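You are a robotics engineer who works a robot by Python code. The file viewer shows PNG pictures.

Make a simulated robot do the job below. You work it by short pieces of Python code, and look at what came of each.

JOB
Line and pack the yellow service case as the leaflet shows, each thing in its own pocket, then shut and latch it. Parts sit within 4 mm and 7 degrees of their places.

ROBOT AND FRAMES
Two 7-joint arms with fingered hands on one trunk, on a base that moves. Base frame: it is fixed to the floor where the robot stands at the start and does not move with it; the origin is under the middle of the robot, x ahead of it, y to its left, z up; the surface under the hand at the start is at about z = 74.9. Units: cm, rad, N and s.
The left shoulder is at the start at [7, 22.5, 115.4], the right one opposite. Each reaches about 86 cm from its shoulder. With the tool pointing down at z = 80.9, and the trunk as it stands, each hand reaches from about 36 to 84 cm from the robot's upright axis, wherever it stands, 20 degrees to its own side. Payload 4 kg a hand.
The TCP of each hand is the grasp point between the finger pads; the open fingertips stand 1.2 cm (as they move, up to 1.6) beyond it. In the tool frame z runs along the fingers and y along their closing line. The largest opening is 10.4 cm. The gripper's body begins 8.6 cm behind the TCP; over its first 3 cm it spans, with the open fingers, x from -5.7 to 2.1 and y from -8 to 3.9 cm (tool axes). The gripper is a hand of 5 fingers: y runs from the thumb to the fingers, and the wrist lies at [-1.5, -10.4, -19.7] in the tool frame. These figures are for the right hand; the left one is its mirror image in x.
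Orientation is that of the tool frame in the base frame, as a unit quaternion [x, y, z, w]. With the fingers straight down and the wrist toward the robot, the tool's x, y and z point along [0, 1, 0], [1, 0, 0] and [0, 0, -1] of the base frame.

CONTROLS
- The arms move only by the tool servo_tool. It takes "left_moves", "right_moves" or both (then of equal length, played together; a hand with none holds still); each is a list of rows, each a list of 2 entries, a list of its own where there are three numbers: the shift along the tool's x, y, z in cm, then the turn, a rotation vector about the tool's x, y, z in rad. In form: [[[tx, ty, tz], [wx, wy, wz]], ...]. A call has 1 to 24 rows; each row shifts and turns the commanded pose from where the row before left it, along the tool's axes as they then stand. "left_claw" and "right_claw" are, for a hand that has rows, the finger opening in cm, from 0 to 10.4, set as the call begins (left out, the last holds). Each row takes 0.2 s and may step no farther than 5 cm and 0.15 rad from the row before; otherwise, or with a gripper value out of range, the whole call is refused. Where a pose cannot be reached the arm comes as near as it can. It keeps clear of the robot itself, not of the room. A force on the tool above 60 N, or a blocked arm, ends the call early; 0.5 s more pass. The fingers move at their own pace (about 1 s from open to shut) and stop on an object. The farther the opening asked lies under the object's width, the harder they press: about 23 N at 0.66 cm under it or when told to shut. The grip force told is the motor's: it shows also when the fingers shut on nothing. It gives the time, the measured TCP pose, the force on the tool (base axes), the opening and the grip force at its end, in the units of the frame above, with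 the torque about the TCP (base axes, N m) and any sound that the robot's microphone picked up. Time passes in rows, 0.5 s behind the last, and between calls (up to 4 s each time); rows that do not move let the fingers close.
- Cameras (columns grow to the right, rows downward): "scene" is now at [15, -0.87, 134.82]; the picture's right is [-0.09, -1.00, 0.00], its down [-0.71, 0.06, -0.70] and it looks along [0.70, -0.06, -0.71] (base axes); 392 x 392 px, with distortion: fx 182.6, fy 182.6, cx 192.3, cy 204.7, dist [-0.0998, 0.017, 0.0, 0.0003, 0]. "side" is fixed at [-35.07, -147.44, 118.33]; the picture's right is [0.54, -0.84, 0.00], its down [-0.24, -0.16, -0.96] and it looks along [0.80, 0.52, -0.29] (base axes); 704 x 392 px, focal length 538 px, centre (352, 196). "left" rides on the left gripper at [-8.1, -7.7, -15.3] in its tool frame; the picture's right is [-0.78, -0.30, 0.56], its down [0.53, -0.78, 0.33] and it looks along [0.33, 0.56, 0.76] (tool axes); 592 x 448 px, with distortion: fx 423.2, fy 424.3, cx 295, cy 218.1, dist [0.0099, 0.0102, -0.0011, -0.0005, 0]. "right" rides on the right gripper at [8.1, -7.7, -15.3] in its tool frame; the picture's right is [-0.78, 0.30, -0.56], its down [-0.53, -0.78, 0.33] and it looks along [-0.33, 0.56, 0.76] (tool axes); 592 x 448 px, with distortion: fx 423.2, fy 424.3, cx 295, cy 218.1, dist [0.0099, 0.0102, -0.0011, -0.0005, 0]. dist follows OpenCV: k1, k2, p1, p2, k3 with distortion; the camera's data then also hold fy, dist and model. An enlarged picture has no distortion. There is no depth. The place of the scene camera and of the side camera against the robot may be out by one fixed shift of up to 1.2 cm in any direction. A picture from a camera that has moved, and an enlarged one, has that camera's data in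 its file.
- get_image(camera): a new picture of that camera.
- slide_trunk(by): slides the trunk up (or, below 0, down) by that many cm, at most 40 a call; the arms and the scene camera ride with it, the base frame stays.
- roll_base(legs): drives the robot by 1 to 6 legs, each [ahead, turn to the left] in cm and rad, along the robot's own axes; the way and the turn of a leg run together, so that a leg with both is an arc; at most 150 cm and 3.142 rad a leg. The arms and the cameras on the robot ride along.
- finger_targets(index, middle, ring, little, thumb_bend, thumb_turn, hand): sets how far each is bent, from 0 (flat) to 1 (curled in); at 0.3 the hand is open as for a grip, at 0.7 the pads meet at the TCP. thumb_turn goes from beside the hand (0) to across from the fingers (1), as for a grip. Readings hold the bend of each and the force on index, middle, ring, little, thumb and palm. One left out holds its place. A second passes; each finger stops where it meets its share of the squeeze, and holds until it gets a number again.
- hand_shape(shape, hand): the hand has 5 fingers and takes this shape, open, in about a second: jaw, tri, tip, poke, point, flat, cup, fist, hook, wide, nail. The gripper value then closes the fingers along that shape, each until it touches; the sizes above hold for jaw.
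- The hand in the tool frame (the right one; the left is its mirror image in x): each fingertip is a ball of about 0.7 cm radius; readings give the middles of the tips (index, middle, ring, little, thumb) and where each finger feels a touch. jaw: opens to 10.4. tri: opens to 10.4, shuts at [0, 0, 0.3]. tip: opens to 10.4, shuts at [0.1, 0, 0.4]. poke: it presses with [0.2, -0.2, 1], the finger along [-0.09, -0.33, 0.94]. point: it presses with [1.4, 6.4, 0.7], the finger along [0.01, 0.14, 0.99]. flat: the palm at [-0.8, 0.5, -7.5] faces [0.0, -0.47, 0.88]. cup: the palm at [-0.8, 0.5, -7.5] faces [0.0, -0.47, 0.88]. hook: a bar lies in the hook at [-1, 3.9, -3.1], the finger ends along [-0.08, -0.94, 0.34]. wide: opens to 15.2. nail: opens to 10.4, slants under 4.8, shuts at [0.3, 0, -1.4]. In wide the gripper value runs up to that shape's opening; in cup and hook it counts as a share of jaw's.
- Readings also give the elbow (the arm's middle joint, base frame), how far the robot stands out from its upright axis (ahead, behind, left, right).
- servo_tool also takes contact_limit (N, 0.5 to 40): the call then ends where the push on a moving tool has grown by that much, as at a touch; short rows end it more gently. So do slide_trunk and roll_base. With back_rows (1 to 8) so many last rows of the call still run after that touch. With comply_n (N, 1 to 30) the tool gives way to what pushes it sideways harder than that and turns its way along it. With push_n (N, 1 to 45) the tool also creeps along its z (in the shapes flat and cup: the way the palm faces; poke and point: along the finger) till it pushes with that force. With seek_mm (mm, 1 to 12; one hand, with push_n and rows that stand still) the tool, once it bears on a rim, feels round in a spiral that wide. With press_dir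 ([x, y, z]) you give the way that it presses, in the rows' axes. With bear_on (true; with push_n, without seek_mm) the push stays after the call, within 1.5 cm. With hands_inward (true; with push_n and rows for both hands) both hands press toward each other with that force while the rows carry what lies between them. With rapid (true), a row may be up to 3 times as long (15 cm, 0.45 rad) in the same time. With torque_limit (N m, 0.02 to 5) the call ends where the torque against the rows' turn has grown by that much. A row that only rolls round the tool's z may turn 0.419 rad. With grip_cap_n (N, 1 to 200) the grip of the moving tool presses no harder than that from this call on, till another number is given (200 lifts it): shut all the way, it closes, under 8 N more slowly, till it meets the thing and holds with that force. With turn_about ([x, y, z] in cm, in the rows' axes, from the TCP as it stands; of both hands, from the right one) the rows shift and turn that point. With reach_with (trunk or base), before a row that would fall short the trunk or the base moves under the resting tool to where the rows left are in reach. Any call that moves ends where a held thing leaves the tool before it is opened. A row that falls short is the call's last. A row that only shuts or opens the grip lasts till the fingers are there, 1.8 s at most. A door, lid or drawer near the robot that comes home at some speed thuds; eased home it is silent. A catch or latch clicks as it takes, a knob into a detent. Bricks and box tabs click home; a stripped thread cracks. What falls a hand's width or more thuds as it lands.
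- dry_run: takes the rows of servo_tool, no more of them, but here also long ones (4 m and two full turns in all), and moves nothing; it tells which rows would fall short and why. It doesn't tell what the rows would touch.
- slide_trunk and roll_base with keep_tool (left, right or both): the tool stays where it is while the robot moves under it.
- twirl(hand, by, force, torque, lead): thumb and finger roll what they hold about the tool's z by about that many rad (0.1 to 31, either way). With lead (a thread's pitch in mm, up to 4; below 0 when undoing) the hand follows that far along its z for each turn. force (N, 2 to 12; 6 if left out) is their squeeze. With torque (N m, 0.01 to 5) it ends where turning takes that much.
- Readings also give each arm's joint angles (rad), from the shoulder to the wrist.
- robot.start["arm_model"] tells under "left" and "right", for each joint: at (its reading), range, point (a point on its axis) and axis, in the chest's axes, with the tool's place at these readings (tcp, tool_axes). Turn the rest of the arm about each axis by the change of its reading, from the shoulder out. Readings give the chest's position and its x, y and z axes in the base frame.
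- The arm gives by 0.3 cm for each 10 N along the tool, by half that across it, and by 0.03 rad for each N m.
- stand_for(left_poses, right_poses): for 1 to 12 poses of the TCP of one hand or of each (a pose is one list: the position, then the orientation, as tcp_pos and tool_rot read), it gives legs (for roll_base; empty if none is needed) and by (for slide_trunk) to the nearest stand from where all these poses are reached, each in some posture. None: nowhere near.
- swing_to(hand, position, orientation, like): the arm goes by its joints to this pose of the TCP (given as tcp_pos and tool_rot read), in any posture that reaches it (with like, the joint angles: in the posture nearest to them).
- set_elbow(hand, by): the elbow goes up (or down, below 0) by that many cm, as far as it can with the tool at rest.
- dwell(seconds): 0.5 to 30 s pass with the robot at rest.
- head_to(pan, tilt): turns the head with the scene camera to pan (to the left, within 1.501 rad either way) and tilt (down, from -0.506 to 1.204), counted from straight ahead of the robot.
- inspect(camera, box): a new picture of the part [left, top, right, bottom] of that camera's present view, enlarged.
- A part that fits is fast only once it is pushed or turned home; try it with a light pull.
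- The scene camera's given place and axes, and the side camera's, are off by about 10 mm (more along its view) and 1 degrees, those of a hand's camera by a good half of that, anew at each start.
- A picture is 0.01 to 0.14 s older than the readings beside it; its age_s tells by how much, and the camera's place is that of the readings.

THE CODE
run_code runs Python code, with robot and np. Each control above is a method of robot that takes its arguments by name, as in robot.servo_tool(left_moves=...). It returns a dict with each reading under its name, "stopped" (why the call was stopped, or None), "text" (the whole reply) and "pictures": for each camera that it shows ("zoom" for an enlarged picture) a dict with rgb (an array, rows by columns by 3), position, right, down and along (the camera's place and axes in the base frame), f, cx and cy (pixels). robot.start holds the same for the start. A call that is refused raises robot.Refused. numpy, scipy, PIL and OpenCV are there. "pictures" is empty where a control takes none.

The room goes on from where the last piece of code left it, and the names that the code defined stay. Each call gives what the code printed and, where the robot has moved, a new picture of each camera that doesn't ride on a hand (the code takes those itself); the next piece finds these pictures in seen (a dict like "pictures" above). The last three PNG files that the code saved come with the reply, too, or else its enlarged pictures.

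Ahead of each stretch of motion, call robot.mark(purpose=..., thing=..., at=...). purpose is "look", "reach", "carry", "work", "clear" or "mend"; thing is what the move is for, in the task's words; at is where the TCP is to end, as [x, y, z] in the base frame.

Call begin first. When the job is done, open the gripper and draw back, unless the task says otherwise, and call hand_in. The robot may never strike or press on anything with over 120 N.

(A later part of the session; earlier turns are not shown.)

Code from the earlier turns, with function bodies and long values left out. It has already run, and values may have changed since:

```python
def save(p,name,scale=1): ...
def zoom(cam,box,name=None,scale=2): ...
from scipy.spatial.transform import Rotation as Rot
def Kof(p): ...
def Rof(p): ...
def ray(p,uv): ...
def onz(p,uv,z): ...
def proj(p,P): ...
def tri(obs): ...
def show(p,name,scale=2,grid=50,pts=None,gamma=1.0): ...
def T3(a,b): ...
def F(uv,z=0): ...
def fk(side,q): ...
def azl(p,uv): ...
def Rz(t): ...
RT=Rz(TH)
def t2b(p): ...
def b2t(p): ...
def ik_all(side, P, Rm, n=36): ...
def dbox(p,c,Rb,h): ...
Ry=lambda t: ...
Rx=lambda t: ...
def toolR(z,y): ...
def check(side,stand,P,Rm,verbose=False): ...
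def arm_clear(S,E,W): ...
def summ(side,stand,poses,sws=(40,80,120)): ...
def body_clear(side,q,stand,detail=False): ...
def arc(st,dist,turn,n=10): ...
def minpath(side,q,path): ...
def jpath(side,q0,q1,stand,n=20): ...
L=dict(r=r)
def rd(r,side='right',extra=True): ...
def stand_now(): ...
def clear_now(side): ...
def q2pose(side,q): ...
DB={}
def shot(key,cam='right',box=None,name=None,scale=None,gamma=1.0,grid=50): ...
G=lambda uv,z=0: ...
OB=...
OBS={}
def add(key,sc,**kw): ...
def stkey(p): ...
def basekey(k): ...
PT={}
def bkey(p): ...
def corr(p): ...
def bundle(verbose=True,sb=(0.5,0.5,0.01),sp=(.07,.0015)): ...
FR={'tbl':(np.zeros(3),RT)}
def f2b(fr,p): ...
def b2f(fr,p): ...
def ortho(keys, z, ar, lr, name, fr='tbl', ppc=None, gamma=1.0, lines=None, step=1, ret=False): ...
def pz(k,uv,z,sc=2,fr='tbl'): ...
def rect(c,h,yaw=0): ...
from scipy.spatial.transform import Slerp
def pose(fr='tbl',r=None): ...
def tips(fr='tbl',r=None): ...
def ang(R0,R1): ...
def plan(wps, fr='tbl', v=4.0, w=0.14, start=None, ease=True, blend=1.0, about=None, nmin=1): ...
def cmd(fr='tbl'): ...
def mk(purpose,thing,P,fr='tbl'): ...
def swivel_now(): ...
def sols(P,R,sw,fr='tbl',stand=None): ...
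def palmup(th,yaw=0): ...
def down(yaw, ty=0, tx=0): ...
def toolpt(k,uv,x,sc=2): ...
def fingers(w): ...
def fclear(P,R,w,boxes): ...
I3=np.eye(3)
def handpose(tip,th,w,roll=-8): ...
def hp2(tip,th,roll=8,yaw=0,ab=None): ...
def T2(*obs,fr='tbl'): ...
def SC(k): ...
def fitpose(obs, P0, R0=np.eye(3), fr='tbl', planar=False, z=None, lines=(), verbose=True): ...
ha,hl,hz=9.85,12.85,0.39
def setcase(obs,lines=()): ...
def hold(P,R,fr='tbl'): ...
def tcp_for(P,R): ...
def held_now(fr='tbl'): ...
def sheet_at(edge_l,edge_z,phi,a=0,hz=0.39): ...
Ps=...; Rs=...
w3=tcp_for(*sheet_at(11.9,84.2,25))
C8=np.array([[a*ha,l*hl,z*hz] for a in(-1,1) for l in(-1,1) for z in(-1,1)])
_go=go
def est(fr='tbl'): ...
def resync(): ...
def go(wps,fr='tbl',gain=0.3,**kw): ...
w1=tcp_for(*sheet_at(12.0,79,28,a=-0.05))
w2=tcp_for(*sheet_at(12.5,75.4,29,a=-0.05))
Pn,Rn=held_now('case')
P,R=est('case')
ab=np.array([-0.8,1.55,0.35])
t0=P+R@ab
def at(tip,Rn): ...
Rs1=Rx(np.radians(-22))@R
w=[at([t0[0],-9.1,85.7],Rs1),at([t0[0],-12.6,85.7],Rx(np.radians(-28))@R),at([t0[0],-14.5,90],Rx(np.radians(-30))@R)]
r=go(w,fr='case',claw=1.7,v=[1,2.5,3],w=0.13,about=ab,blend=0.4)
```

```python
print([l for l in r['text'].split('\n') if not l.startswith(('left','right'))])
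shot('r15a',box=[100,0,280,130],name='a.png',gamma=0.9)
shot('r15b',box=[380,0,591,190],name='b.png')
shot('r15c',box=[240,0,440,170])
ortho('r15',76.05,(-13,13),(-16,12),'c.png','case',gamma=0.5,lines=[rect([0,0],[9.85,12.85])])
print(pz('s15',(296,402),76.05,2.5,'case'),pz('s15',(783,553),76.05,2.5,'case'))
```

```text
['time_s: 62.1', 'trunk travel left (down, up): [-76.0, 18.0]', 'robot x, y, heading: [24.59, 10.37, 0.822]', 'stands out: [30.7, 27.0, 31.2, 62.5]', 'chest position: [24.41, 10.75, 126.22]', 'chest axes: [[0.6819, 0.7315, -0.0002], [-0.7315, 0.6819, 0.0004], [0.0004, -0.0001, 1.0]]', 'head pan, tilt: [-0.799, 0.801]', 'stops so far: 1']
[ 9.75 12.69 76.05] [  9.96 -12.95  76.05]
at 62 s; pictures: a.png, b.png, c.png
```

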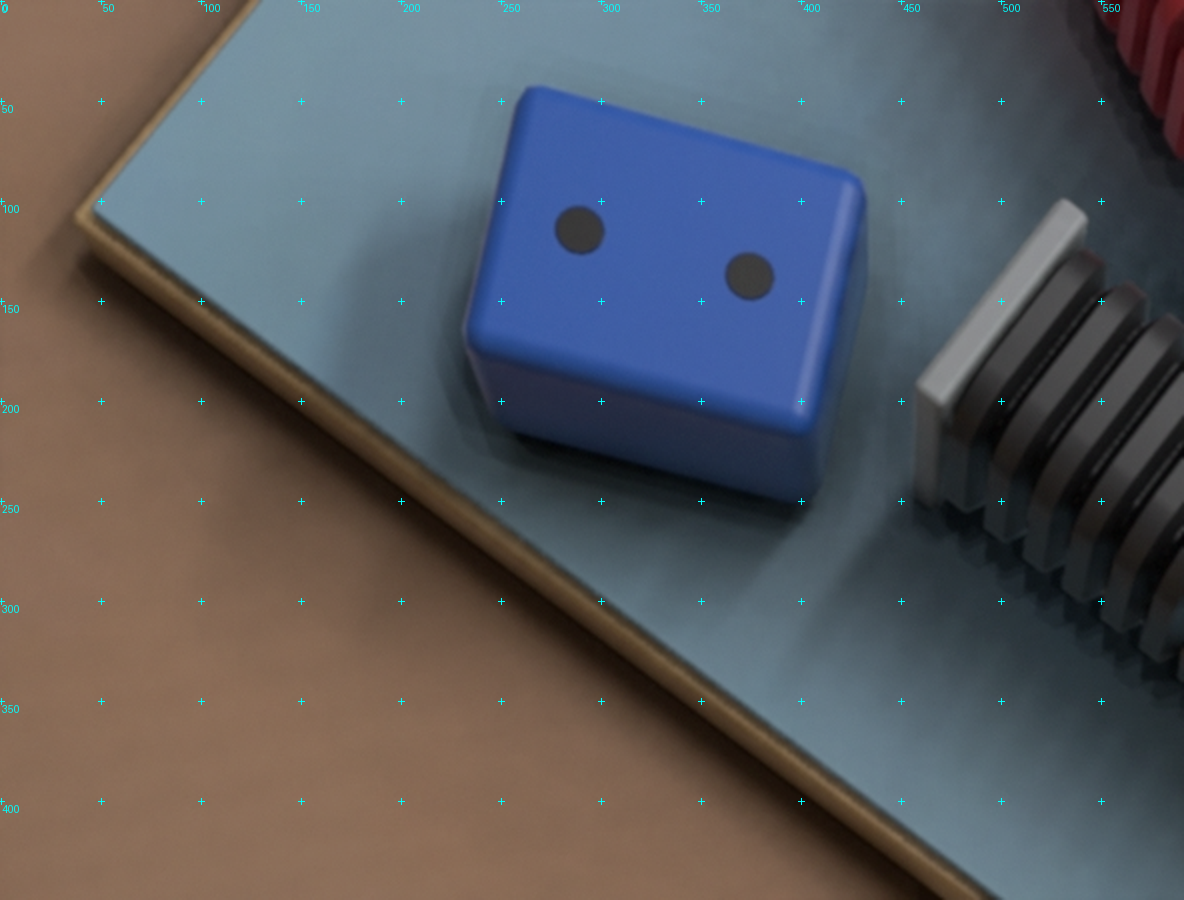

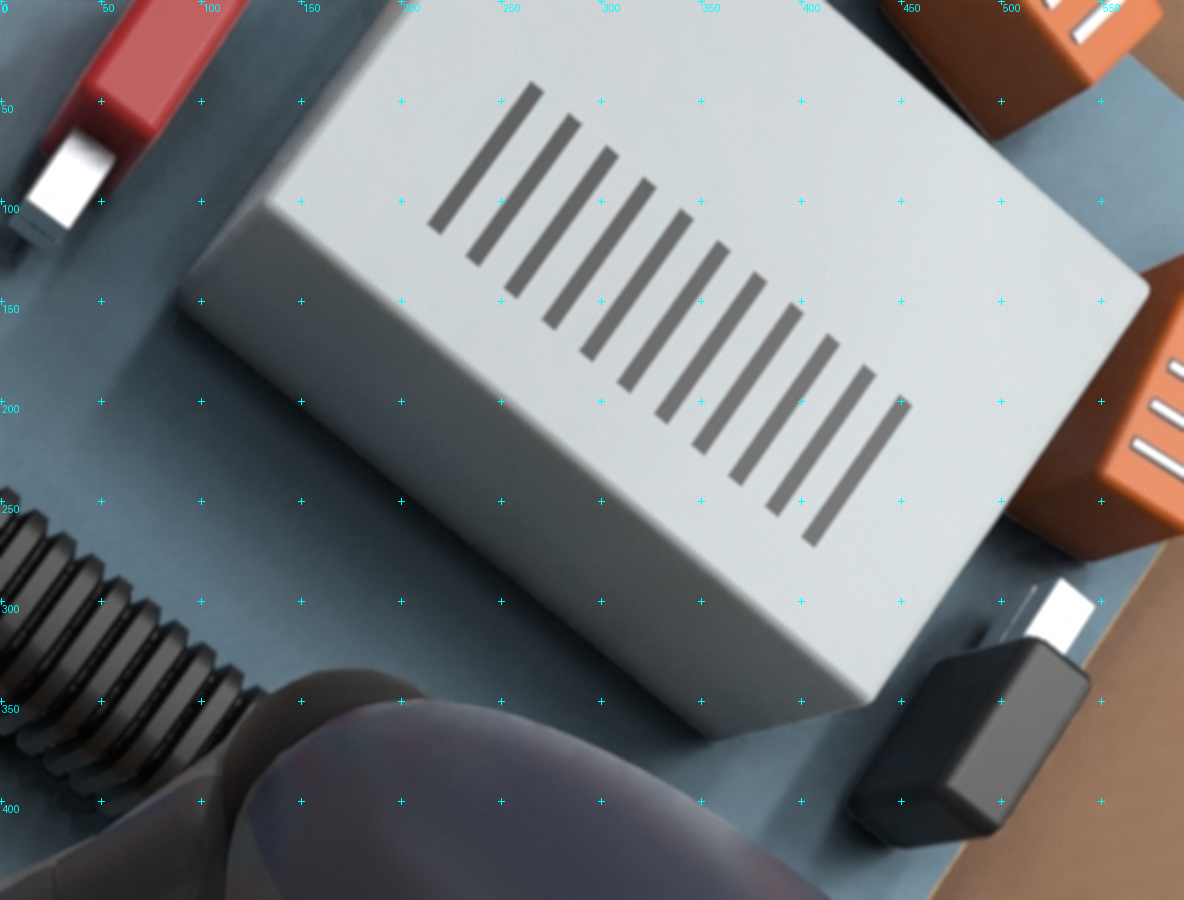

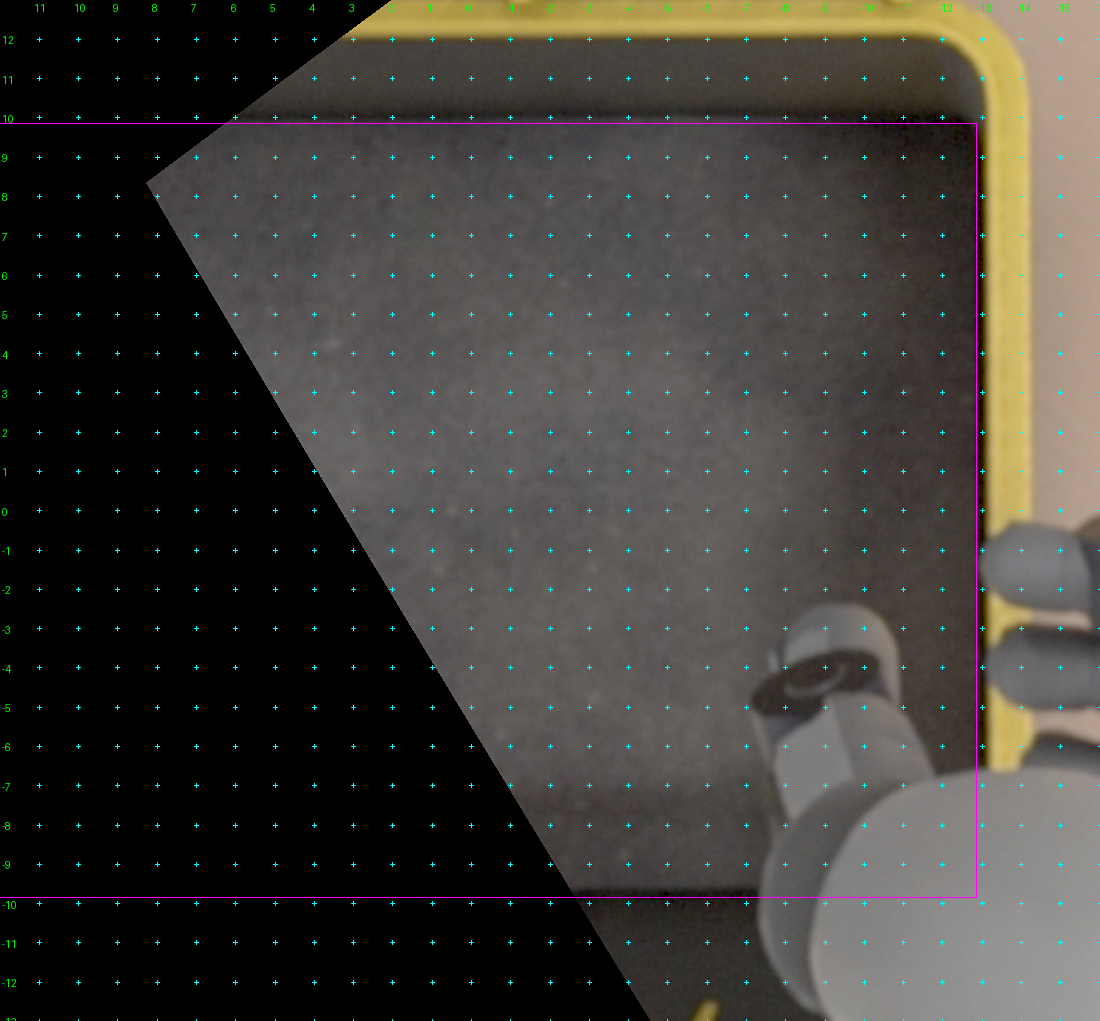

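```python
add('r15a',2,blue1=(580,230),blue2=(749,276),matBL=(95,207,3))
add('r15b',2,s3=(434,230),s4=(537,86),s1=(809,543),s2=(906,400),psuBL=(265,201,2),psuFL=(872,702,2),psuFR=(1150,288,2))
SD=bundle(sp=(.1,.002))
shot('s16','scene',[130,170,195,235],name='a.png',gamma=0.6)
ortho('s16',81.6,(72,96),(52,83),'b.png',gamma=0.6)
ortho('r12',81.6,(72,96),(52,83),'c.png',gamma=0.8)
```

```text
cost 79.61397027138726 obs 394 nfev 12
scene [-0.68  0.6  -0.43] [ 0.61 -0.38 -0.1 ] sd [0.28 0.37 0.39] [0.11 0.13 0.16]
side [-0.49  0.56  1.66] [ 0.44 -0.52 -0.3 ] sd [0.44 0.49 0.53] [0.1  0.15 0.13]
right [ 0.05 -0.2  -0.25] [-0.02  0.08  0.44] sd [0.1  0.1  0.15] [0.13 0.09 0.15]
shift [-0.38  0.43 -0.57] [('b0', array([ 0.09,  0.04, -0.04])), ('b15_4_0.5', array([ 0.02, -0.1 , -0.07])), ('b25_10_0.8', array([-0.,  0.,  0.]))]
[('zm', 'psuFR', array([-0.08,  3.07]))]
at 62 s; pictures: a.png, b.png, c.png
```

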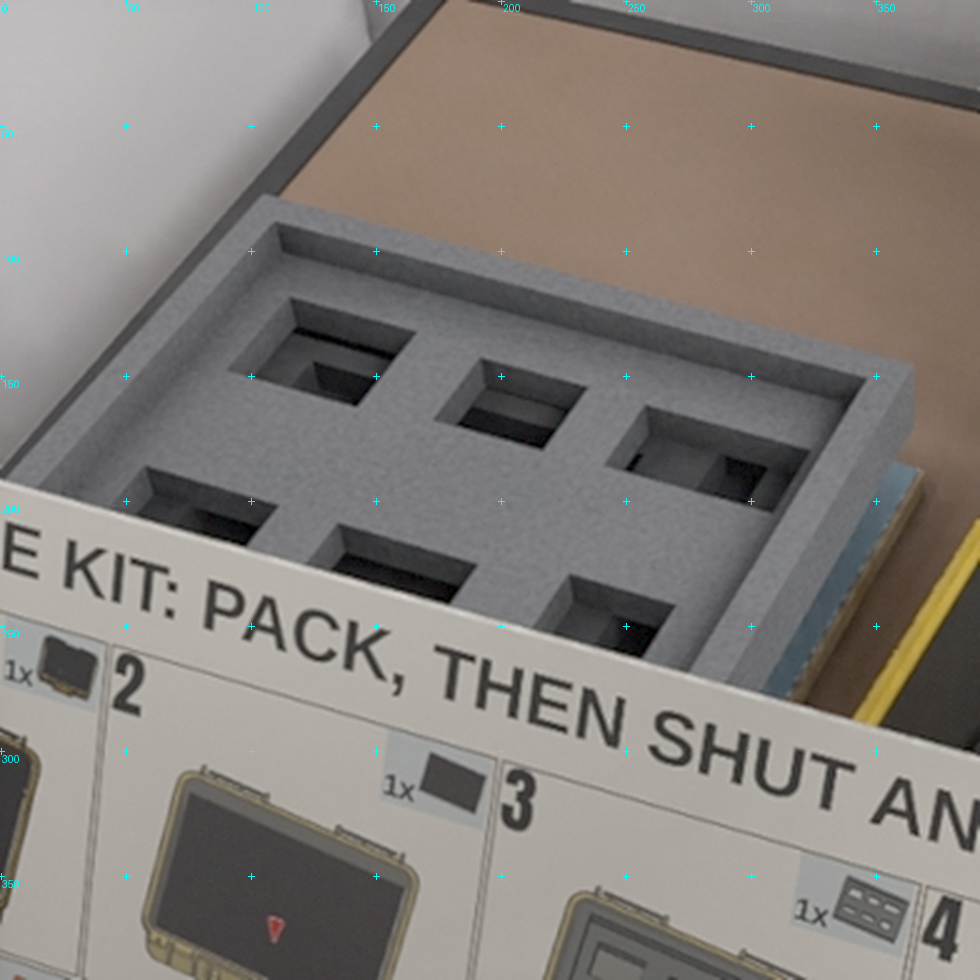

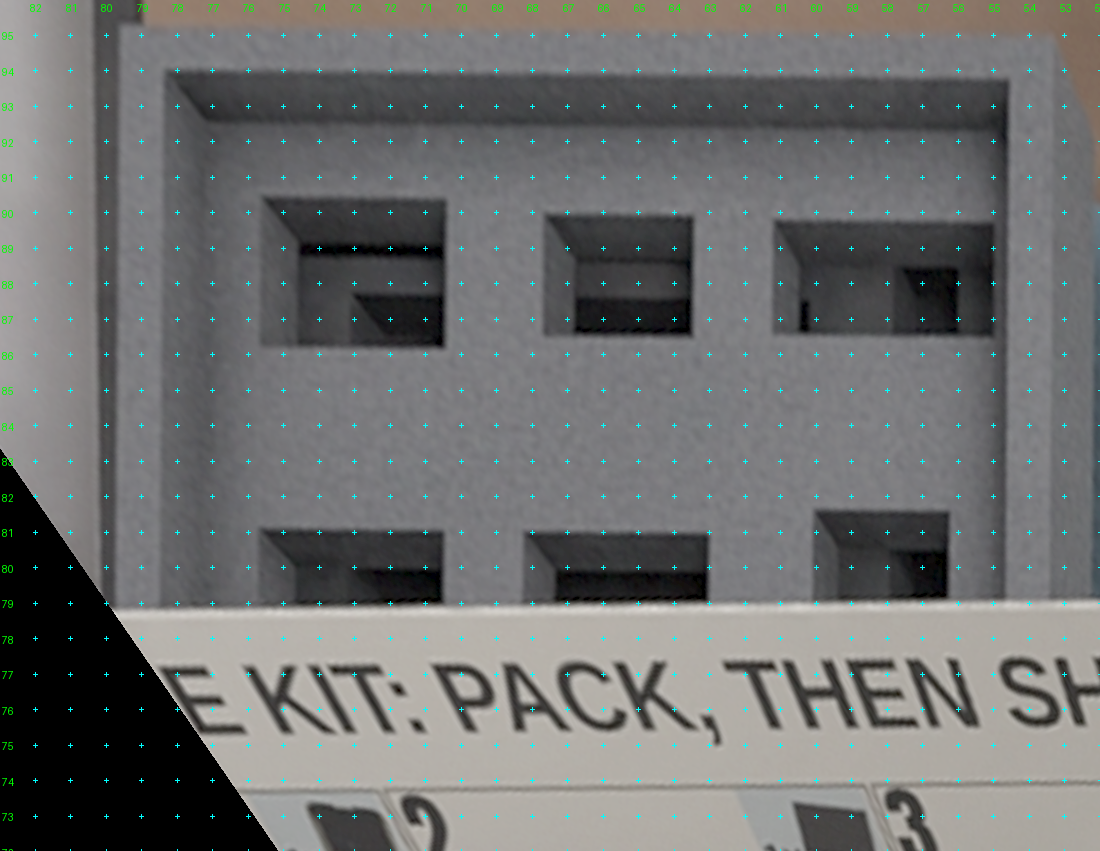

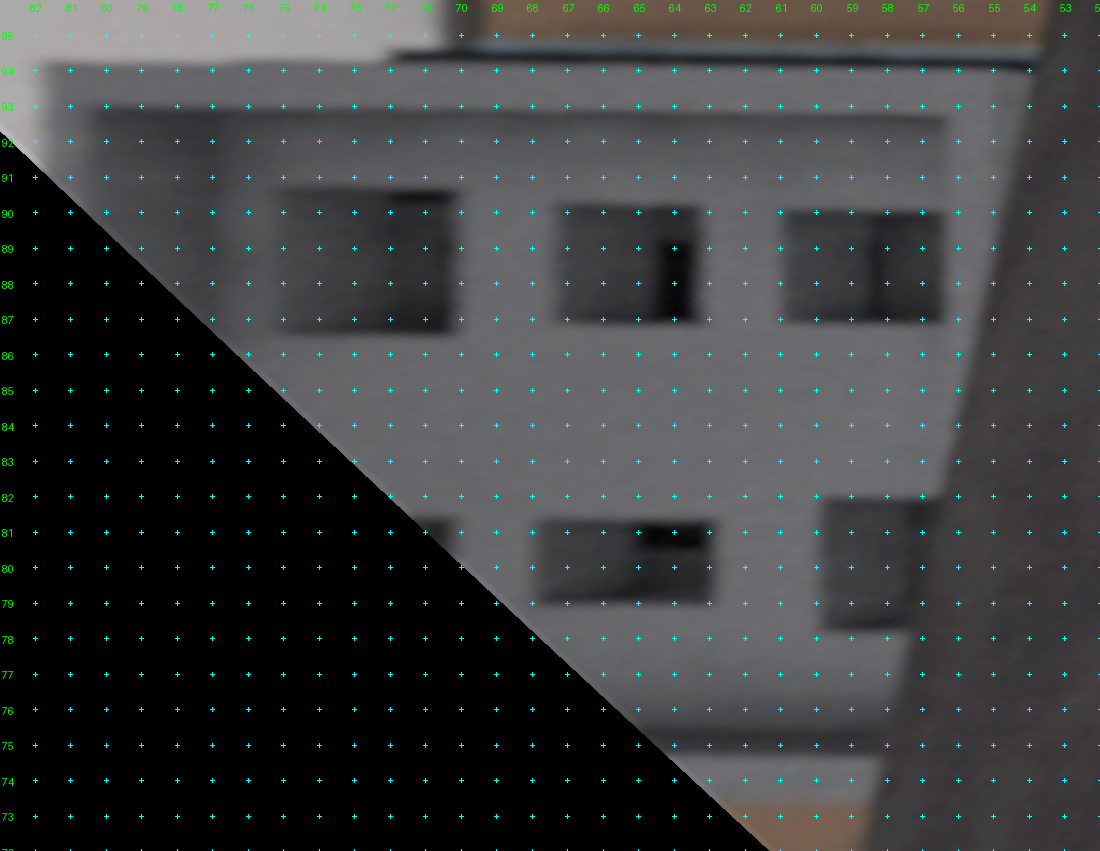

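```python
Rg=down(-0.4,10)
for P in ([84,65.6,88],[84,65.6,80.9],[85.3,34,77]):
    for sw in (80,110,130): print(P,sw,sols(P,Rg,sw)[0],[(c,q) for c,q in sols(P,Rg,sw)[1] if q[5]>0])
rows,ps=plan([([84.5,35,97],Slerp([0,1],Rot.from_matrix([est()[1],Rg]))(0.4).as_matrix()),([84,64,93],Rg),([84,65.6,87],Rg)],start=est(),v=4)
print(len(rows),robot.dry_run(right_moves=rows)['text'])
```

```text
[84, 65.6, 88] 80 57.79857584268917 [(7.4, array([ 1.09,  0.65, -1.28,  1.02, -2.57,  1.23, -1.38]))]
[84, 65.6, 88] 110 57.79857584268917 [(7.5, array([ 1.4 ,  0.64, -1.93,  1.02, -2.2 ,  1.05, -1.18]))]
[84, 65.6, 88] 130 57.79857584268917 [(7.5, array([ 1.57,  0.56, -2.33,  1.02, -1.96,  0.9 , -1.07]))]
[84, 65.6, 80.9] 80 60.51334428140557 [(3.1, array([ 1.01,  0.54, -1.28,  0.8 , -2.62,  1.07, -1.37]))]
[84, 65.6, 80.9] 110 60.51334428140557 [(4.4, array([ 1.23,  0.54, -1.88,  0.8 , -2.24,  0.93, -1.18]))]
[84, 65.6, 80.9] 130 60.51334428140557 [(4.5, array([ 1.37,  0.48, -2.27,  0.8 , -1.98,  0.81, -1.09]))]
[85.3, 34, 77] 80 45.92710079989888 []
[85.3, 34, 77] 110 45.92710079989888 []
[85.3, 34, 77] 130 45.92710079989888 []
15 every row is in reach
right fingertips at the last pose, as now bent (base frame): [[102.6, 34.2, 86.7], [102.0, 32.6, 86.4], [101.6, 30.9, 86.5], [101.2, 29.3, 87.4], [99.5, 34.6, 86.7]]
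at 62 s; pictures: scene, side
```

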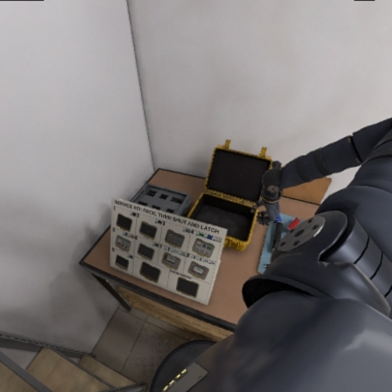

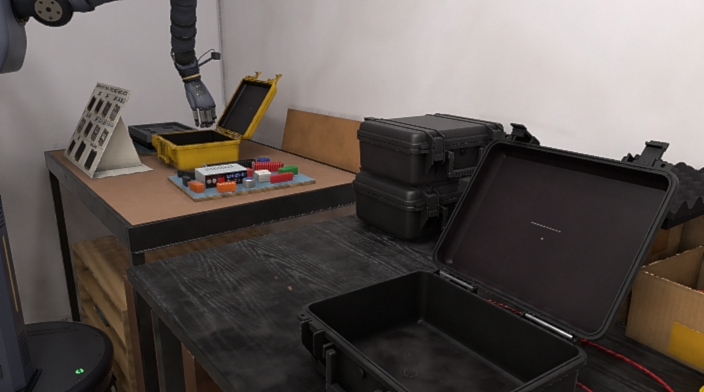

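```python
def allsols(P,R,fr='tbl',stand=None,sws=(40,60,80,100,120,140),pos=None):
    Pt=b2t(f2b(fr,P));Rt=RT.T@FR[fr][1]@R; d,res=check('right',stand or stand_now(),Pt,Rt); print(P,'d=%.1f'%d)
    for s,c,q,mg in res:
        if s in sws and (pos is None or (q[5]>0)==pos): print('    ',s,c,q)
allsols([85.3,34,77],Rg)
allsols([85.3,34,77],down(0,0),pos=True)
allsols([98,-7,77.5],down(-77),pos=True)
allsols([98,-7,77.5],down(13),pos=True)
allsols([68,-7,77.5],down(13),pos=True)
```

```text
[85.3, 34, 77] d=45.9
     40 5.2 [-0.22  0.46  0.33  1.67  0.05 -1.09  1.09]
     60 6.1 [-0.29  0.71  0.12  1.67  0.13 -1.07  1.39]
     80 6.7 [-0.29  0.96 -0.12  1.67  0.21 -1.02  1.69]
     100 7.0 [-0.13  1.2  -0.51  1.67  0.26 -0.96  2.  ]
     120 7.1 [ 0.59  1.35 -1.45  1.67  0.3  -0.89  2.32]
     140 7.1 [ 1.45  1.24 -2.52  1.67  0.3  -0.81  2.66]
[85.3, 34, 77] d=46.7
     100 6.2 [ 0.15  1.21 -0.78  1.64 -2.77  1.12 -1.25]
     120 6.7 [ 0.91  1.29 -1.75  1.64 -2.67  1.01 -0.98]
[98, -7, 77.5] d=60.3
     80 14.7 [-0.45  0.98  0.48  0.82 -2.63  1.25 -1.35]
     100 14.7 [-0.55  1.1   0.24  0.82 -2.35  1.17 -1.23]
     120 14.7 [-0.58  1.24 -0.06  0.82 -2.07  1.05 -1.13]
     140 14.7 [-0.43  1.37 -0.52  0.82 -1.79  0.92 -1.07]
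[98, -7, 77.5] d=60.0
     40 18.8 [-0.44  0.67  1.29  0.85 -2.16  0.86  2.5 ]
     40 18.8 [ 2.71  2.47 -1.85  0.85 -2.16  0.86  2.5 ]
     60 18.8 [-0.6   0.72  1.07  0.85 -1.91  0.73  2.6 ]
     60 18.8 [ 2.54  2.42 -2.07  0.85 -1.91  0.73  2.6 ]
     80 18.8 [-0.76  0.8   0.86  0.85 -1.64  0.59  2.64]
     80 18.8 [ 2.38  2.34 -2.28  0.85 -1.64  0.59  2.64]
     100 18.8 [-0.91  0.9   0.65  0.85 -1.29  0.44  2.61]
     100 18.8 [ 2.23  2.24 -2.49  0.85 -1.29  0.44  2.61]
     120 18.8 [-1.03  1.02  0.43  0.85 -0.78  0.31  2.41]
[68, -7, 77.5] d=42.1
     40 18.0 [-0.46 -0.25  1.67  1.83 -2.21  1.15  2.34]
     60 18.8 [-0.74 -0.24  1.38  1.83 -2.1   0.91  2.52]
     80 18.8 [-1.   -0.15  1.11  1.83 -2.03  0.66  2.71]
at 62 s; pictures: none, as the robot has not moved
```

```python
OB['case']=(b2t(FR['case'][0])+[0,0,79],RT.T@FR['case'][1],np.array([12,14.2,4.5]))
OB['stack']=(np.array([84,66,79]),I3,np.array([10.5,13.5,4]))
q0=np.array(L['r']['right_joint angles'])
for z in (91,95):
  for sw in (100,120):
    q1=[q for c,q in sols([84,64.5,z],Rg,sw)[1] if q[5]<0][0]; j=jpath('right',q0,q1,stand_now(),30)
    print(z,sw,q1,{k:v[-1] for k,v in j[0].items()},j[1:])
for t in np.linspace(0,1,9):
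    P,R=q2pose('right',q0+(q1-q0)*t); print(b2t(P),RT.T@R[:,2])
```

```text
91 100 [ 1.36  0.74 -1.73  1.14  0.84 -1.18  1.91] {'leaf': ('min', 6.5), 'shelf': ('min', 38.5), 'lid': ('min', 8.2), 'wall': ('min', 15.1), 'table': ('min', 7.6), 'case': ('min', -0.9), 'stack': ('min', 3.8)} ('dev', 6.0, 'sink', 2.6)
91 120 [ 1.58  0.67 -2.17  1.14  1.07 -1.02  2.04] {'leaf': ('min', 4.4), 'shelf': ('min', 38.5), 'lid': ('min', 10.4), 'wall': ('min', 15.1), 'table': ('min', 5.7), 'case': ('min', -2.8), 'stack': ('min', -0.7)} ('dev', 6.6, 'sink', 6.3)
95 100 [ 1.45  0.77 -1.75  1.21  0.88 -1.24  1.89] {'leaf': ('min', 6.3), 'shelf': ('min', 38.5), 'lid': ('min', 9.4), 'wall': ('min', 15.1), 'table': ('min', 8.1), 'case': ('min', -0.4), 'stack': ('min', 5.2)} ('dev', 6.4, 'sink', 2.1)
95 120 [ 1.68  0.69 -2.2   1.21  1.12 -1.06  2.01] {'leaf': ('min', 3.5), 'shelf': ('min', 38.5), 'lid': ('min', 10.5), 'wall': ('min', 15.1), 'table': ('min', 6.4), 'case': ('min', -2.1), 'stack': ('min', 1.8)} ('dev', 7.3, 'sink', 4.4)
[84.26 20.55 91.1 ] [ 0.21  0.51 -0.84]
[81.07 28.9  87.63] [ 0.31  0.67 -0.67]
[80.2  37.57 86.69] [ 0.47  0.65 -0.6 ]
[81.07 45.29 86.75] [ 0.56  0.51 -0.65]
[82.68 51.7  86.96] [ 0.52  0.35 -0.78]
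[84.19 56.78 87.35] [ 0.39  0.22 -0.9 ]
[85.1  60.57 88.44] [ 0.21  0.15 -0.96]
[85.13 63.1  90.84] [ 0.07  0.15 -0.99]
[84.   64.5  94.99] [ 0.    0.17 -0.98]
at 62 s; pictures: none, as the robot has not moved
```

```python
def swing(P,R,q,fr='tbl'):
    Pb=f2b(fr,P);Rb=FR[fr][1]@R
    r=rd(robot.swing_to(hand='right',position=Pb.tolist(),orientation=Rot.from_matrix(Rb).as_quat().tolist(),like=[float(x) for x in q]))
    Pm,Rm=pose(); L['est']=((Pb+t2b(Pm))/2,RT@Rm) if not r['stopped'] else (t2b(Pm),RT@Rm); return r
mk('reach','lower foam tray',[84,65.6,80.7])
P,R=est()
r=go([([85,27,99],R)],v=4)
q0=np.array(L['r']['right_joint angles']); q1=[q for c,q in sols([84,64.8,92],Rg,100)[1] if q[5]<0][0]; j=jpath('right',q0,q1,stand_now(),30)
mn={k:v[-1][1] for k,v in j[0].items()}; print(q1,mn,j[1:])
if min(mn.values())>3:
    r=swing([84,64.8,92],Rg,q1)
    r=rd(robot.hand_shape(shape='tri',hand='right')); print(r['right_fingertips'],r['right_bend'],swivel_now())
    shot('r17',name='a.png',gamma=0.7)
```

```text
t 63.2 stop None | tcp [88.99 -2.6  98.74] tbl [84.8  27.11 98.74] F [1.3, 0.5, -0.1] T [-0.02, -0.02, 0.01] w 1.58 gf 0.1
   q [0.511, 1.902, -0.96, 2.026, -1.751, 1.148, -0.059] elb [ 70.42  -0.25 135.  ] chest [24.39, 10.77, 126.22] ff [0.0, 0.0, 0.1, 0.0, 0.0, 0.0] clear {}
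   rows 4 tbl [84.8  27.11 98.74] err [-0.2   0.11 -0.26] rot err [-0.19  0.12  0.05]
[ 1.38  0.74 -1.73  1.14  0.85 -1.19  1.9 ] {'leaf': 5.8, 'shelf': 38.4, 'lid': 14.0, 'wall': 14.8, 'table': 14.9, 'case': 6.8, 'stack': 6.9} ('dev', 5.4, 'sink', 0.1)
t 67.0 stop None | tcp [100.7   33.24  91.88] tbl [83.94 64.8  91.88] F [0.8, -0.7, 0.9] T [-0.02, -0.02, -0.01] w 1.58 gf 0.0
   q [1.328, 0.738, -1.642, 1.147, 0.805, -1.218, 1.881] elb [ 72.16  30.11 120.15] chest [24.37, 10.77, 126.25] ff [0.1, 0.0, 0.0, 0.0, 0.0, 0.0] clear {'leaf': (9.9, 9.5), 'stack': (24.6, 7.3)}
t 67.9 stop None | tcp [100.72  33.21  91.85] tbl [83.97 64.78 91.85] F [-1.1, 0.0, -0.2] T [-0.01, 0.0, -0.01] w 9.72 gf 0.0
   q [1.328, 0.738, -1.642, 1.147, 0.803, -1.216, 1.88] elb [ 72.16  30.11 120.15] chest [24.38, 10.77, 126.25] ff [0.1, 0.1, 0.0, 0.1, 0.1, 0.1] clear {'leaf': (9.9, 9.5), 'stack': (24.6, 7.3)}
[[0.84, 5.47, 0.39], [-0.91, 5.79, 0.37], [-2.5, -0.9, -5.09], [-3.56, -0.73, -5.64], [0.08, -5.79, 0.21]] [0.32, 0.31, 0.92, 0.93, 0.34, 0.97] (96.10821148883683, 55.936701498429294)
at 68 s; pictures: scene, side, a.png
```

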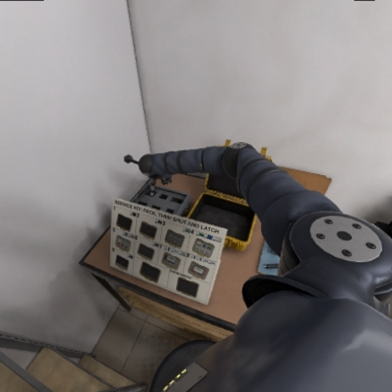

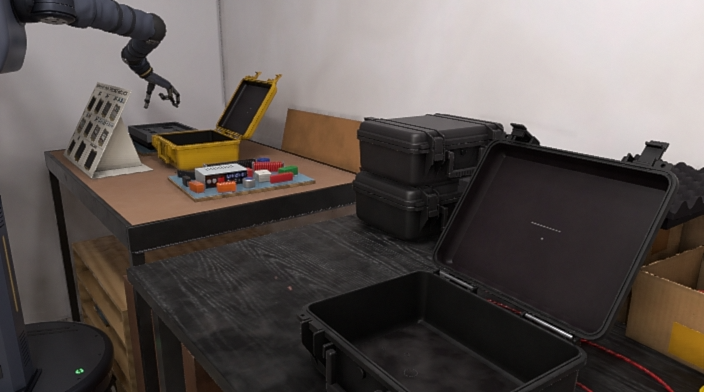

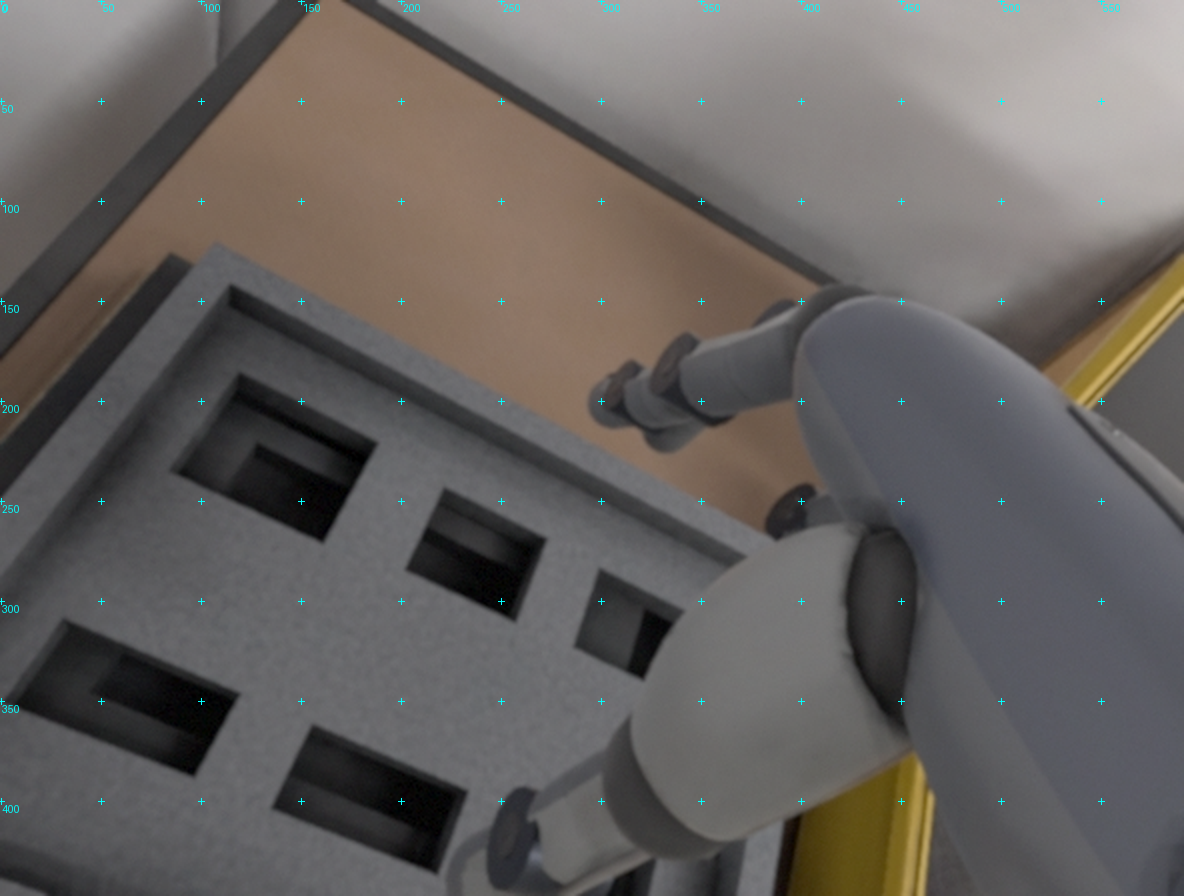

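```python
shot('r17a',box=[60,110,360,345],name='a.png',gamma=0.7)
shot('r17b',box=[0,270,250,447],name='b.png',gamma=0.7)
shot('d17','side',[120,60,237,150],name='c.png',gamma=0.6)
```

```text
at 72 s; pictures: a.png, b.png, c.png
```

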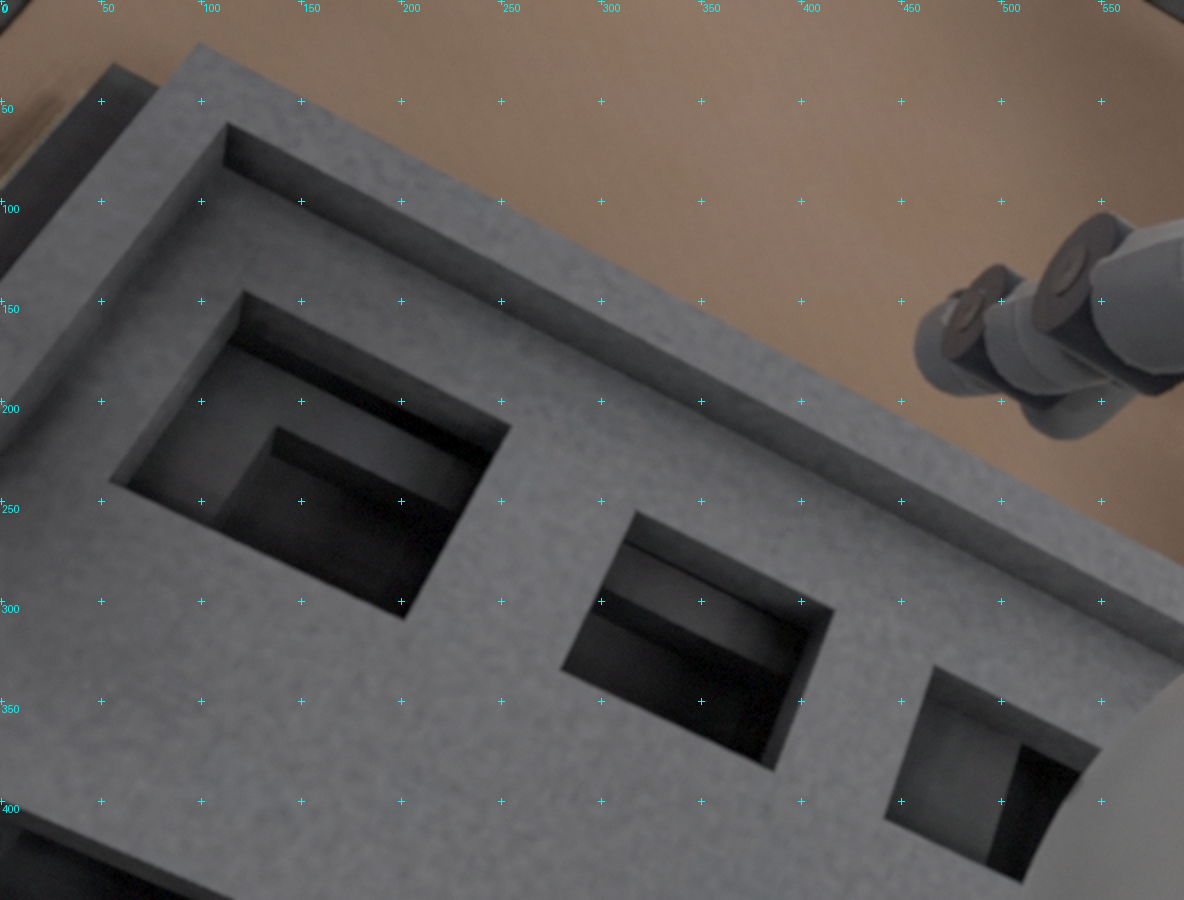

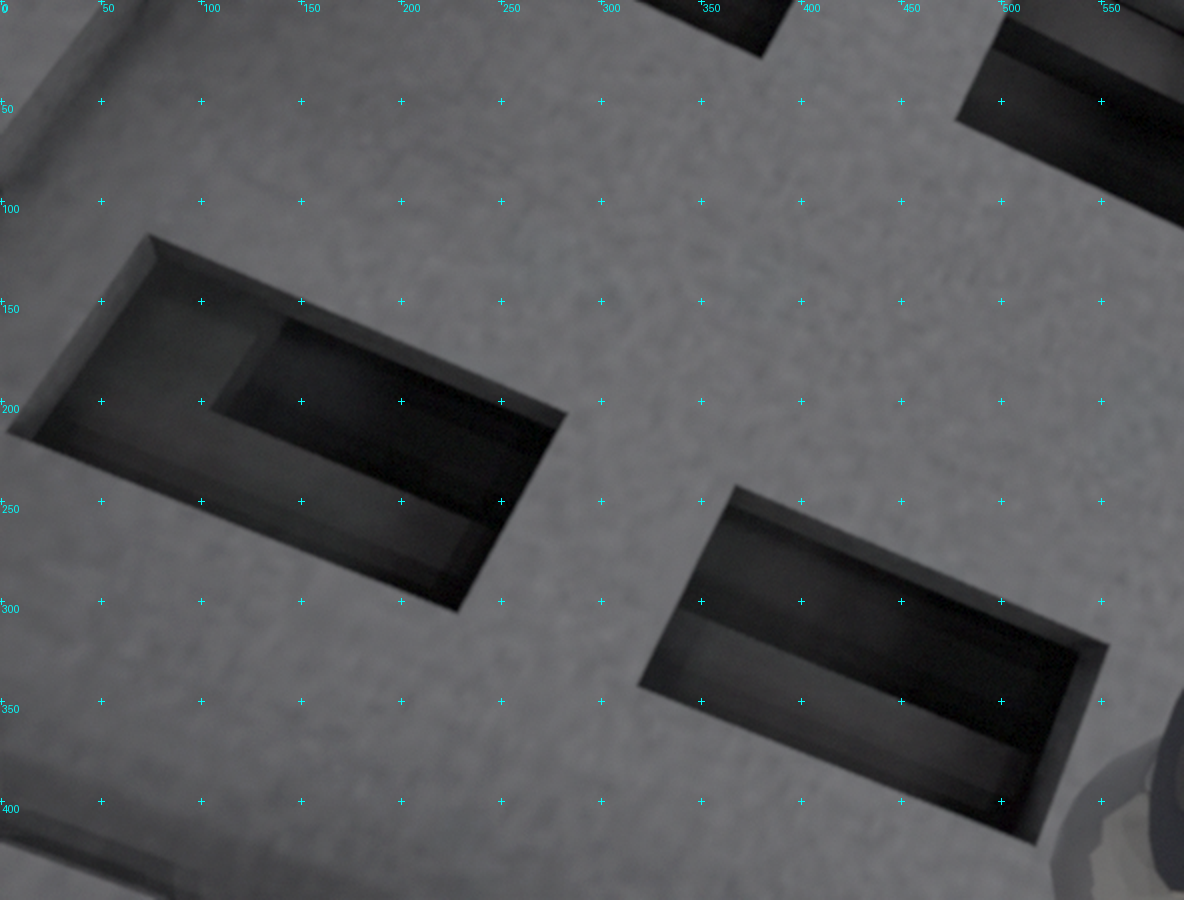

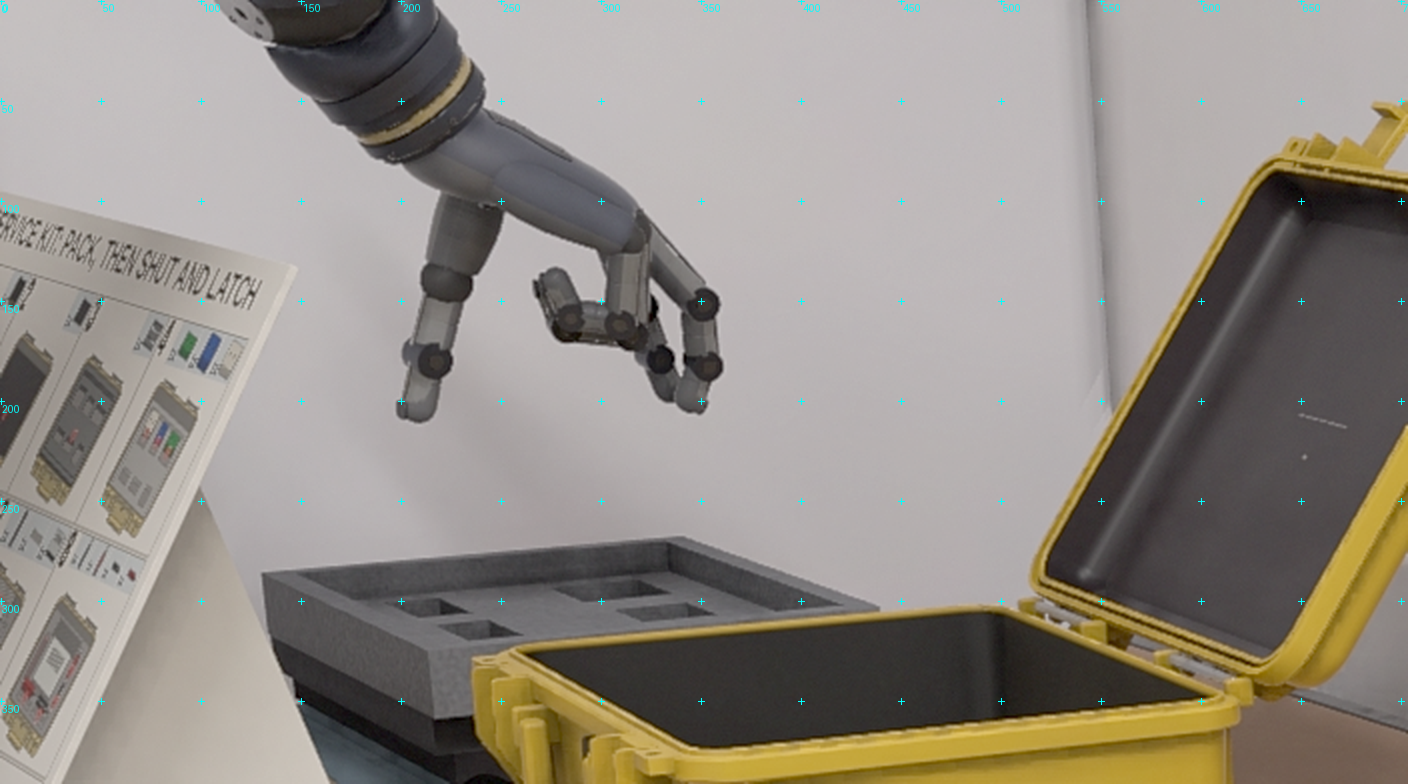

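```python
add('r17a',2,tBL=(199,42),tiBL=(229,121),wBL=(244,290),wBR=(512,426),wFL=(109,480),wFR=(404,620),bBL=(636,510),bBR=(834,610),bFL=(561,669),bFR=(774,771),gBL=(934,665),gFL=(884,817),u3BL=(114,63))
add('r17b',2,o1BL=(149,232),o1BR=(568,413),o1FL=(6,431),o1FR=(458,612),o2BL=(736,484),o2BR=(1110,645),o2FL=(637,685),o2FR=(1036,847),wFR=(762,59),bFL=(955,120))
add('s16',2.5,tBL=(267,194),tiBL=(276,222),tBR=(913,367),tiBR=(867,379),wBL=(291,297),wBR=(417,332),wFL=(230,371),wFR=(357,405),bBL=(482,358),bBR=(588,387),bFL=(436,420),bFR=(544,450),gBL=(646,405),gFL=(605,465),gBR=(810,451),gFR=(773,511),o1BL=(148,466),o1BR=(278,506),o2BL=(339,524),o2BR=(477,564),rBL=(571,575),rBR=(675,605))
add('d17',2,tBL=(682,536),tFL=(262,573),tFR=(427,648),tBR=(879,606),tiBL=(668,542))
SD=bundle(sp=(.1,.002))
for n in 'tBL tBR tiBL wBL wBR wFL wFR bBL bBR bFL bFR gBL gFL o1BL o1BR o2BL o2BR'.split(): print(n,b2t(PT[n]))
zp_=np.mean([PT[n][2] for n in 'wBL wBR wFL wFR bBL bBR bFL bFR gBL gFL o1BL o1BR o2BL o2BR'.split()]); zt_=(PT['tBL'][2]+PT['tBR'][2]+PT['tiBL'][2])/3; print(zp_,zt_)
TP={n:b2t(onz(corr(DB[k]),OBS[(k,n)][0],zt_ if n[0]=='t' else zp_)) for k in('d17','s16','r17b','r17a') for kk,n in OBS if kk==k and n!='u3BL'}
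for n in TP: print(n,TP[n])
```

```text
cost 86.64342695796827 obs 470 nfev 14
scene [-0.69  0.59 -0.39] [ 0.61 -0.39 -0.12] sd [0.28 0.37 0.39] [0.11 0.12 0.15]
side [-0.49  0.49  1.64] [ 0.41 -0.51 -0.3 ] sd [0.43 0.48 0.52] [0.09 0.15 0.13]
right [ 0.06 -0.21 -0.27] [-0.04  0.1   0.45] sd [0.1  0.1  0.14] [0.13 0.09 0.14]
shift [-0.41  0.4  -0.54] [('b0', array([ 0.07,  0.05, -0.05])), ('b15_4_0.5', array([-0.01, -0.11, -0.07])), ('b25_10_0.8', array([-0.,  0.,  0.]))]
[('zm', 'psuFR', array([-0.11,  3.07]))]
tBL [94.05 78.54 82.89]
tBR [93.72 52.81 82.86]
tiBL [92.89 77.35 82.83]
wBL [90.81 75.84 81.35]
wBR [90.72 70.61 81.39]
wFL [86.64 75.91 81.22]
wFR [86.48 70.65 81.47]
bBL [90.38 67.89 81.26]
bBR [90.29 63.67 81.32]
bFL [86.95 67.9  81.23]
bFR [86.89 63.68 81.3 ]
gBL [90.21 61.41 81.27]
gFL [86.99 61.43 81.27]
o1BL [81.49 75.94 81.23]
o1BR [81.41 70.69 81.31]
o2BL [81.41 68.47 81.21]
o2BR [81.33 63.23 81.33]
81.29754903650452 82.85834926075658
tBL [94.06 78.55 82.86]
tFL [74.36 78.76 82.86]
tFR [74.18 53.56 82.86]
tBR [93.7  52.81 82.86]
tiBL [92.87 77.34 82.86]
tiBR [92.57 54.06 82.86]
wBL [90.84 75.85 81.3 ]
wBR [90.78 70.61 81.3 ]
wFL [86.61 75.89 81.3 ]
wFR [86.55 70.67 81.3 ]
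bBL [90.36 67.89 81.3 ]
bBR [90.31 63.67 81.3 ]
bFL [86.94 67.91 81.3 ]
bFR [86.89 63.68 81.3 ]
gBL [90.19 61.42 81.3 ]
gFL [86.98 61.44 81.3 ]
gBR [90.09 55.18 81.3 ]
gFR [86.99 55.21 81.3 ]
o1BL [81.48 75.93 81.3 ]
o1BR [81.41 70.69 81.3 ]
o2BL [81.4  68.47 81.3 ]
o2BR [81.34 63.22 81.3 ]
rBL [81.95 60.18 81.3 ]
rBR [81.94 56.45 81.3 ]
o1FL [79.01 75.97 81.3 ]
o1FR [78.97 70.72 81.3 ]
o2FL [78.94 68.5  81.3 ]
o2FR [78.87 63.24 81.3 ]
at 72 s; pictures: none, as the robot has not moved
```

```python
POCK={'white':(4.57,7.5,4.23,5.23),'blue':(4.57,0.02,3.42,4.22),'green':(4.58,-7.47,3.2,6.23),'o1':(-3.91,7.49,2.46,5.24),'o2':(-3.91,0.02,2.46,5.25),'round':(-3.91,-7.47,3.75,3.75)}
T2P,T2R=np.array([84.05,65.8,82.86]),Rz(np.radians(-0.65))
TM={n:(TP[n]-T2P)@T2R for n in TP}; TM['tFR']=np.array([-9.85,-12.85,0]); print(TM)
Rg=down(-0.65,10); Pg=np.array([84.17,65.8,80.9])
mk('reach','lower foam tray',Pg)
r=go([(Pg+[0,0,4.5],Rg),(Pg+[0,0,2.2],Rg)],claw=6.4,v=[2,1.2]); print(tips(),r['right_fingertips'])
r=go([(Pg,Rg)],v=0.5,contact_limit=3); print(tips(),swivel_now())
shot('r18',name='a.png',gamma=0.7)
```

```text
{'tBL': array([ 9.87, 12.86, -0.  ]), 'tFL': array([-9.84, 12.85, -0.  ]), 'tFR': array([ -9.85, -12.85,   0.  ]), 'tBR': array([  9.8 , -12.88,  -0.  ]), 'tiBL': array([ 8.69, 11.64, -0.  ]), 'tiBR': array([  8.66, -11.65,  -0.  ]), 'wBL': array([ 6.67, 10.12, -1.56]), 'wBR': array([ 6.67,  4.88, -1.56]), 'wFL': array([ 2.44, 10.12, -1.56]), 'wFR': array([ 2.44,  4.9 , -1.56]), 'bBL': array([ 6.28,  2.16, -1.56]), 'bBR': array([ 6.28, -2.06, -1.56]), 'bFL': array([ 2.86,  2.14, -1.56]), 'bFR': array([ 2.86, -2.09, -1.56]), 'gBL': array([ 6.19, -4.31, -1.56]), 'gFL': array([ 2.98, -4.33, -1.56]), 'gBR': array([  6.16, -10.55,  -1.56]), 'gFR': array([  3.06, -10.56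,  -1.56]), 'o1BL': array([-2.68, 10.1 , -1.56]), 'o1BR': array([-2.69,  4.86, -1.56]), 'o2BL': array([-2.68,  2.64, -1.56]), 'o2BR': array([-2.68, -2.61, -1.56]), 'rBL': array([-2.04, -5.64, -1.56]), 'rBR': array([-2.  , -9.37, -1.56]), 'o1FL': array([-5.16, 10.11, -1.56]), 'o1FR': array([-5.14,  4.86, -1.56]), 'o2FL': array([-5.14,  2.64, -1.56]), 'o2FR': array([-5.15, -2.62, -1.56])}
t 73.3 stop None | tcp [101.3   33.99  83.16] tbl [84.26 65.71 83.16] F [0.0, 0.2, 0.0] T [0.0, 0.01, -0.02] w 6.36 gf 0.0
   q [1.187, 0.581, -1.665, 0.855, 0.773, -1.033, 1.888] elb [ 68.55  33.26 115.48] chest [24.49, 10.81, 126.44] ff [0.0, 0.1, 0.0, 0.0, 0.1, 0.0] clear {'leaf': (5.3, 9.1), 'table': (23.9, 6.5), 'stack': (15.9, -1.5)}
   rows 7 tbl [84.26 65.71 83.16] err [ 0.09 -0.09  0.06] rot err [-0.38  0.11  0.28]
[[88.24 66.5  82.92]
 [88.09 64.86 82.55]
 [83.57 62.32 88.21]
 [83.48 61.06 88.57]
 [80.24 65.76 82.88]] [[0.77, 3.98, 0.37], [-0.91, 3.84, 0.46], [-2.5, -0.68, -5.54], [-3.68, -0.76, -6.11], [-0.02, -4.02, 0.29]]
t 75.1 stop stopped in row 6 (right hand): the force on the tool changed by as much as was asked; the commanded pose now lies on the row's line, as far along as the tool got | tcp [101.19  33.94  81.23] tbl [84.17 65.62 81.23] F [0.0, -0.5, -0.2] T [-0.04, -0.01, 0.02] w 6.36 gf 0.0
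   q [1.152, 0.546, -1.656, 0.787, 0.764, -0.995, 1.883] elb [ 67.78  33.72 114.21] chest [24.48, 10.79, 126.44] ff [0.0, 0.0, 0.1, 0.1, 0.2, 0.0] clear {'leaf': (4.3, 9.5), 'table': (22.0, 4.7), 'stack': (14.0, -3.3)}
   rows 6 tbl [84.17 65.62 81.23] err [ 0.   -0.18  0.33] rot err [-0.38  0.11  0.28]
[[88.16 66.42 80.99]
 [88.   64.78 80.62]
 [83.48 62.24 86.28]
 [83.39 60.98 86.64]
 [80.15 65.68 80.95]] (98.81312628048853, 60.64354368638052)
at 75 s; pictures: scene, side, a.png
```

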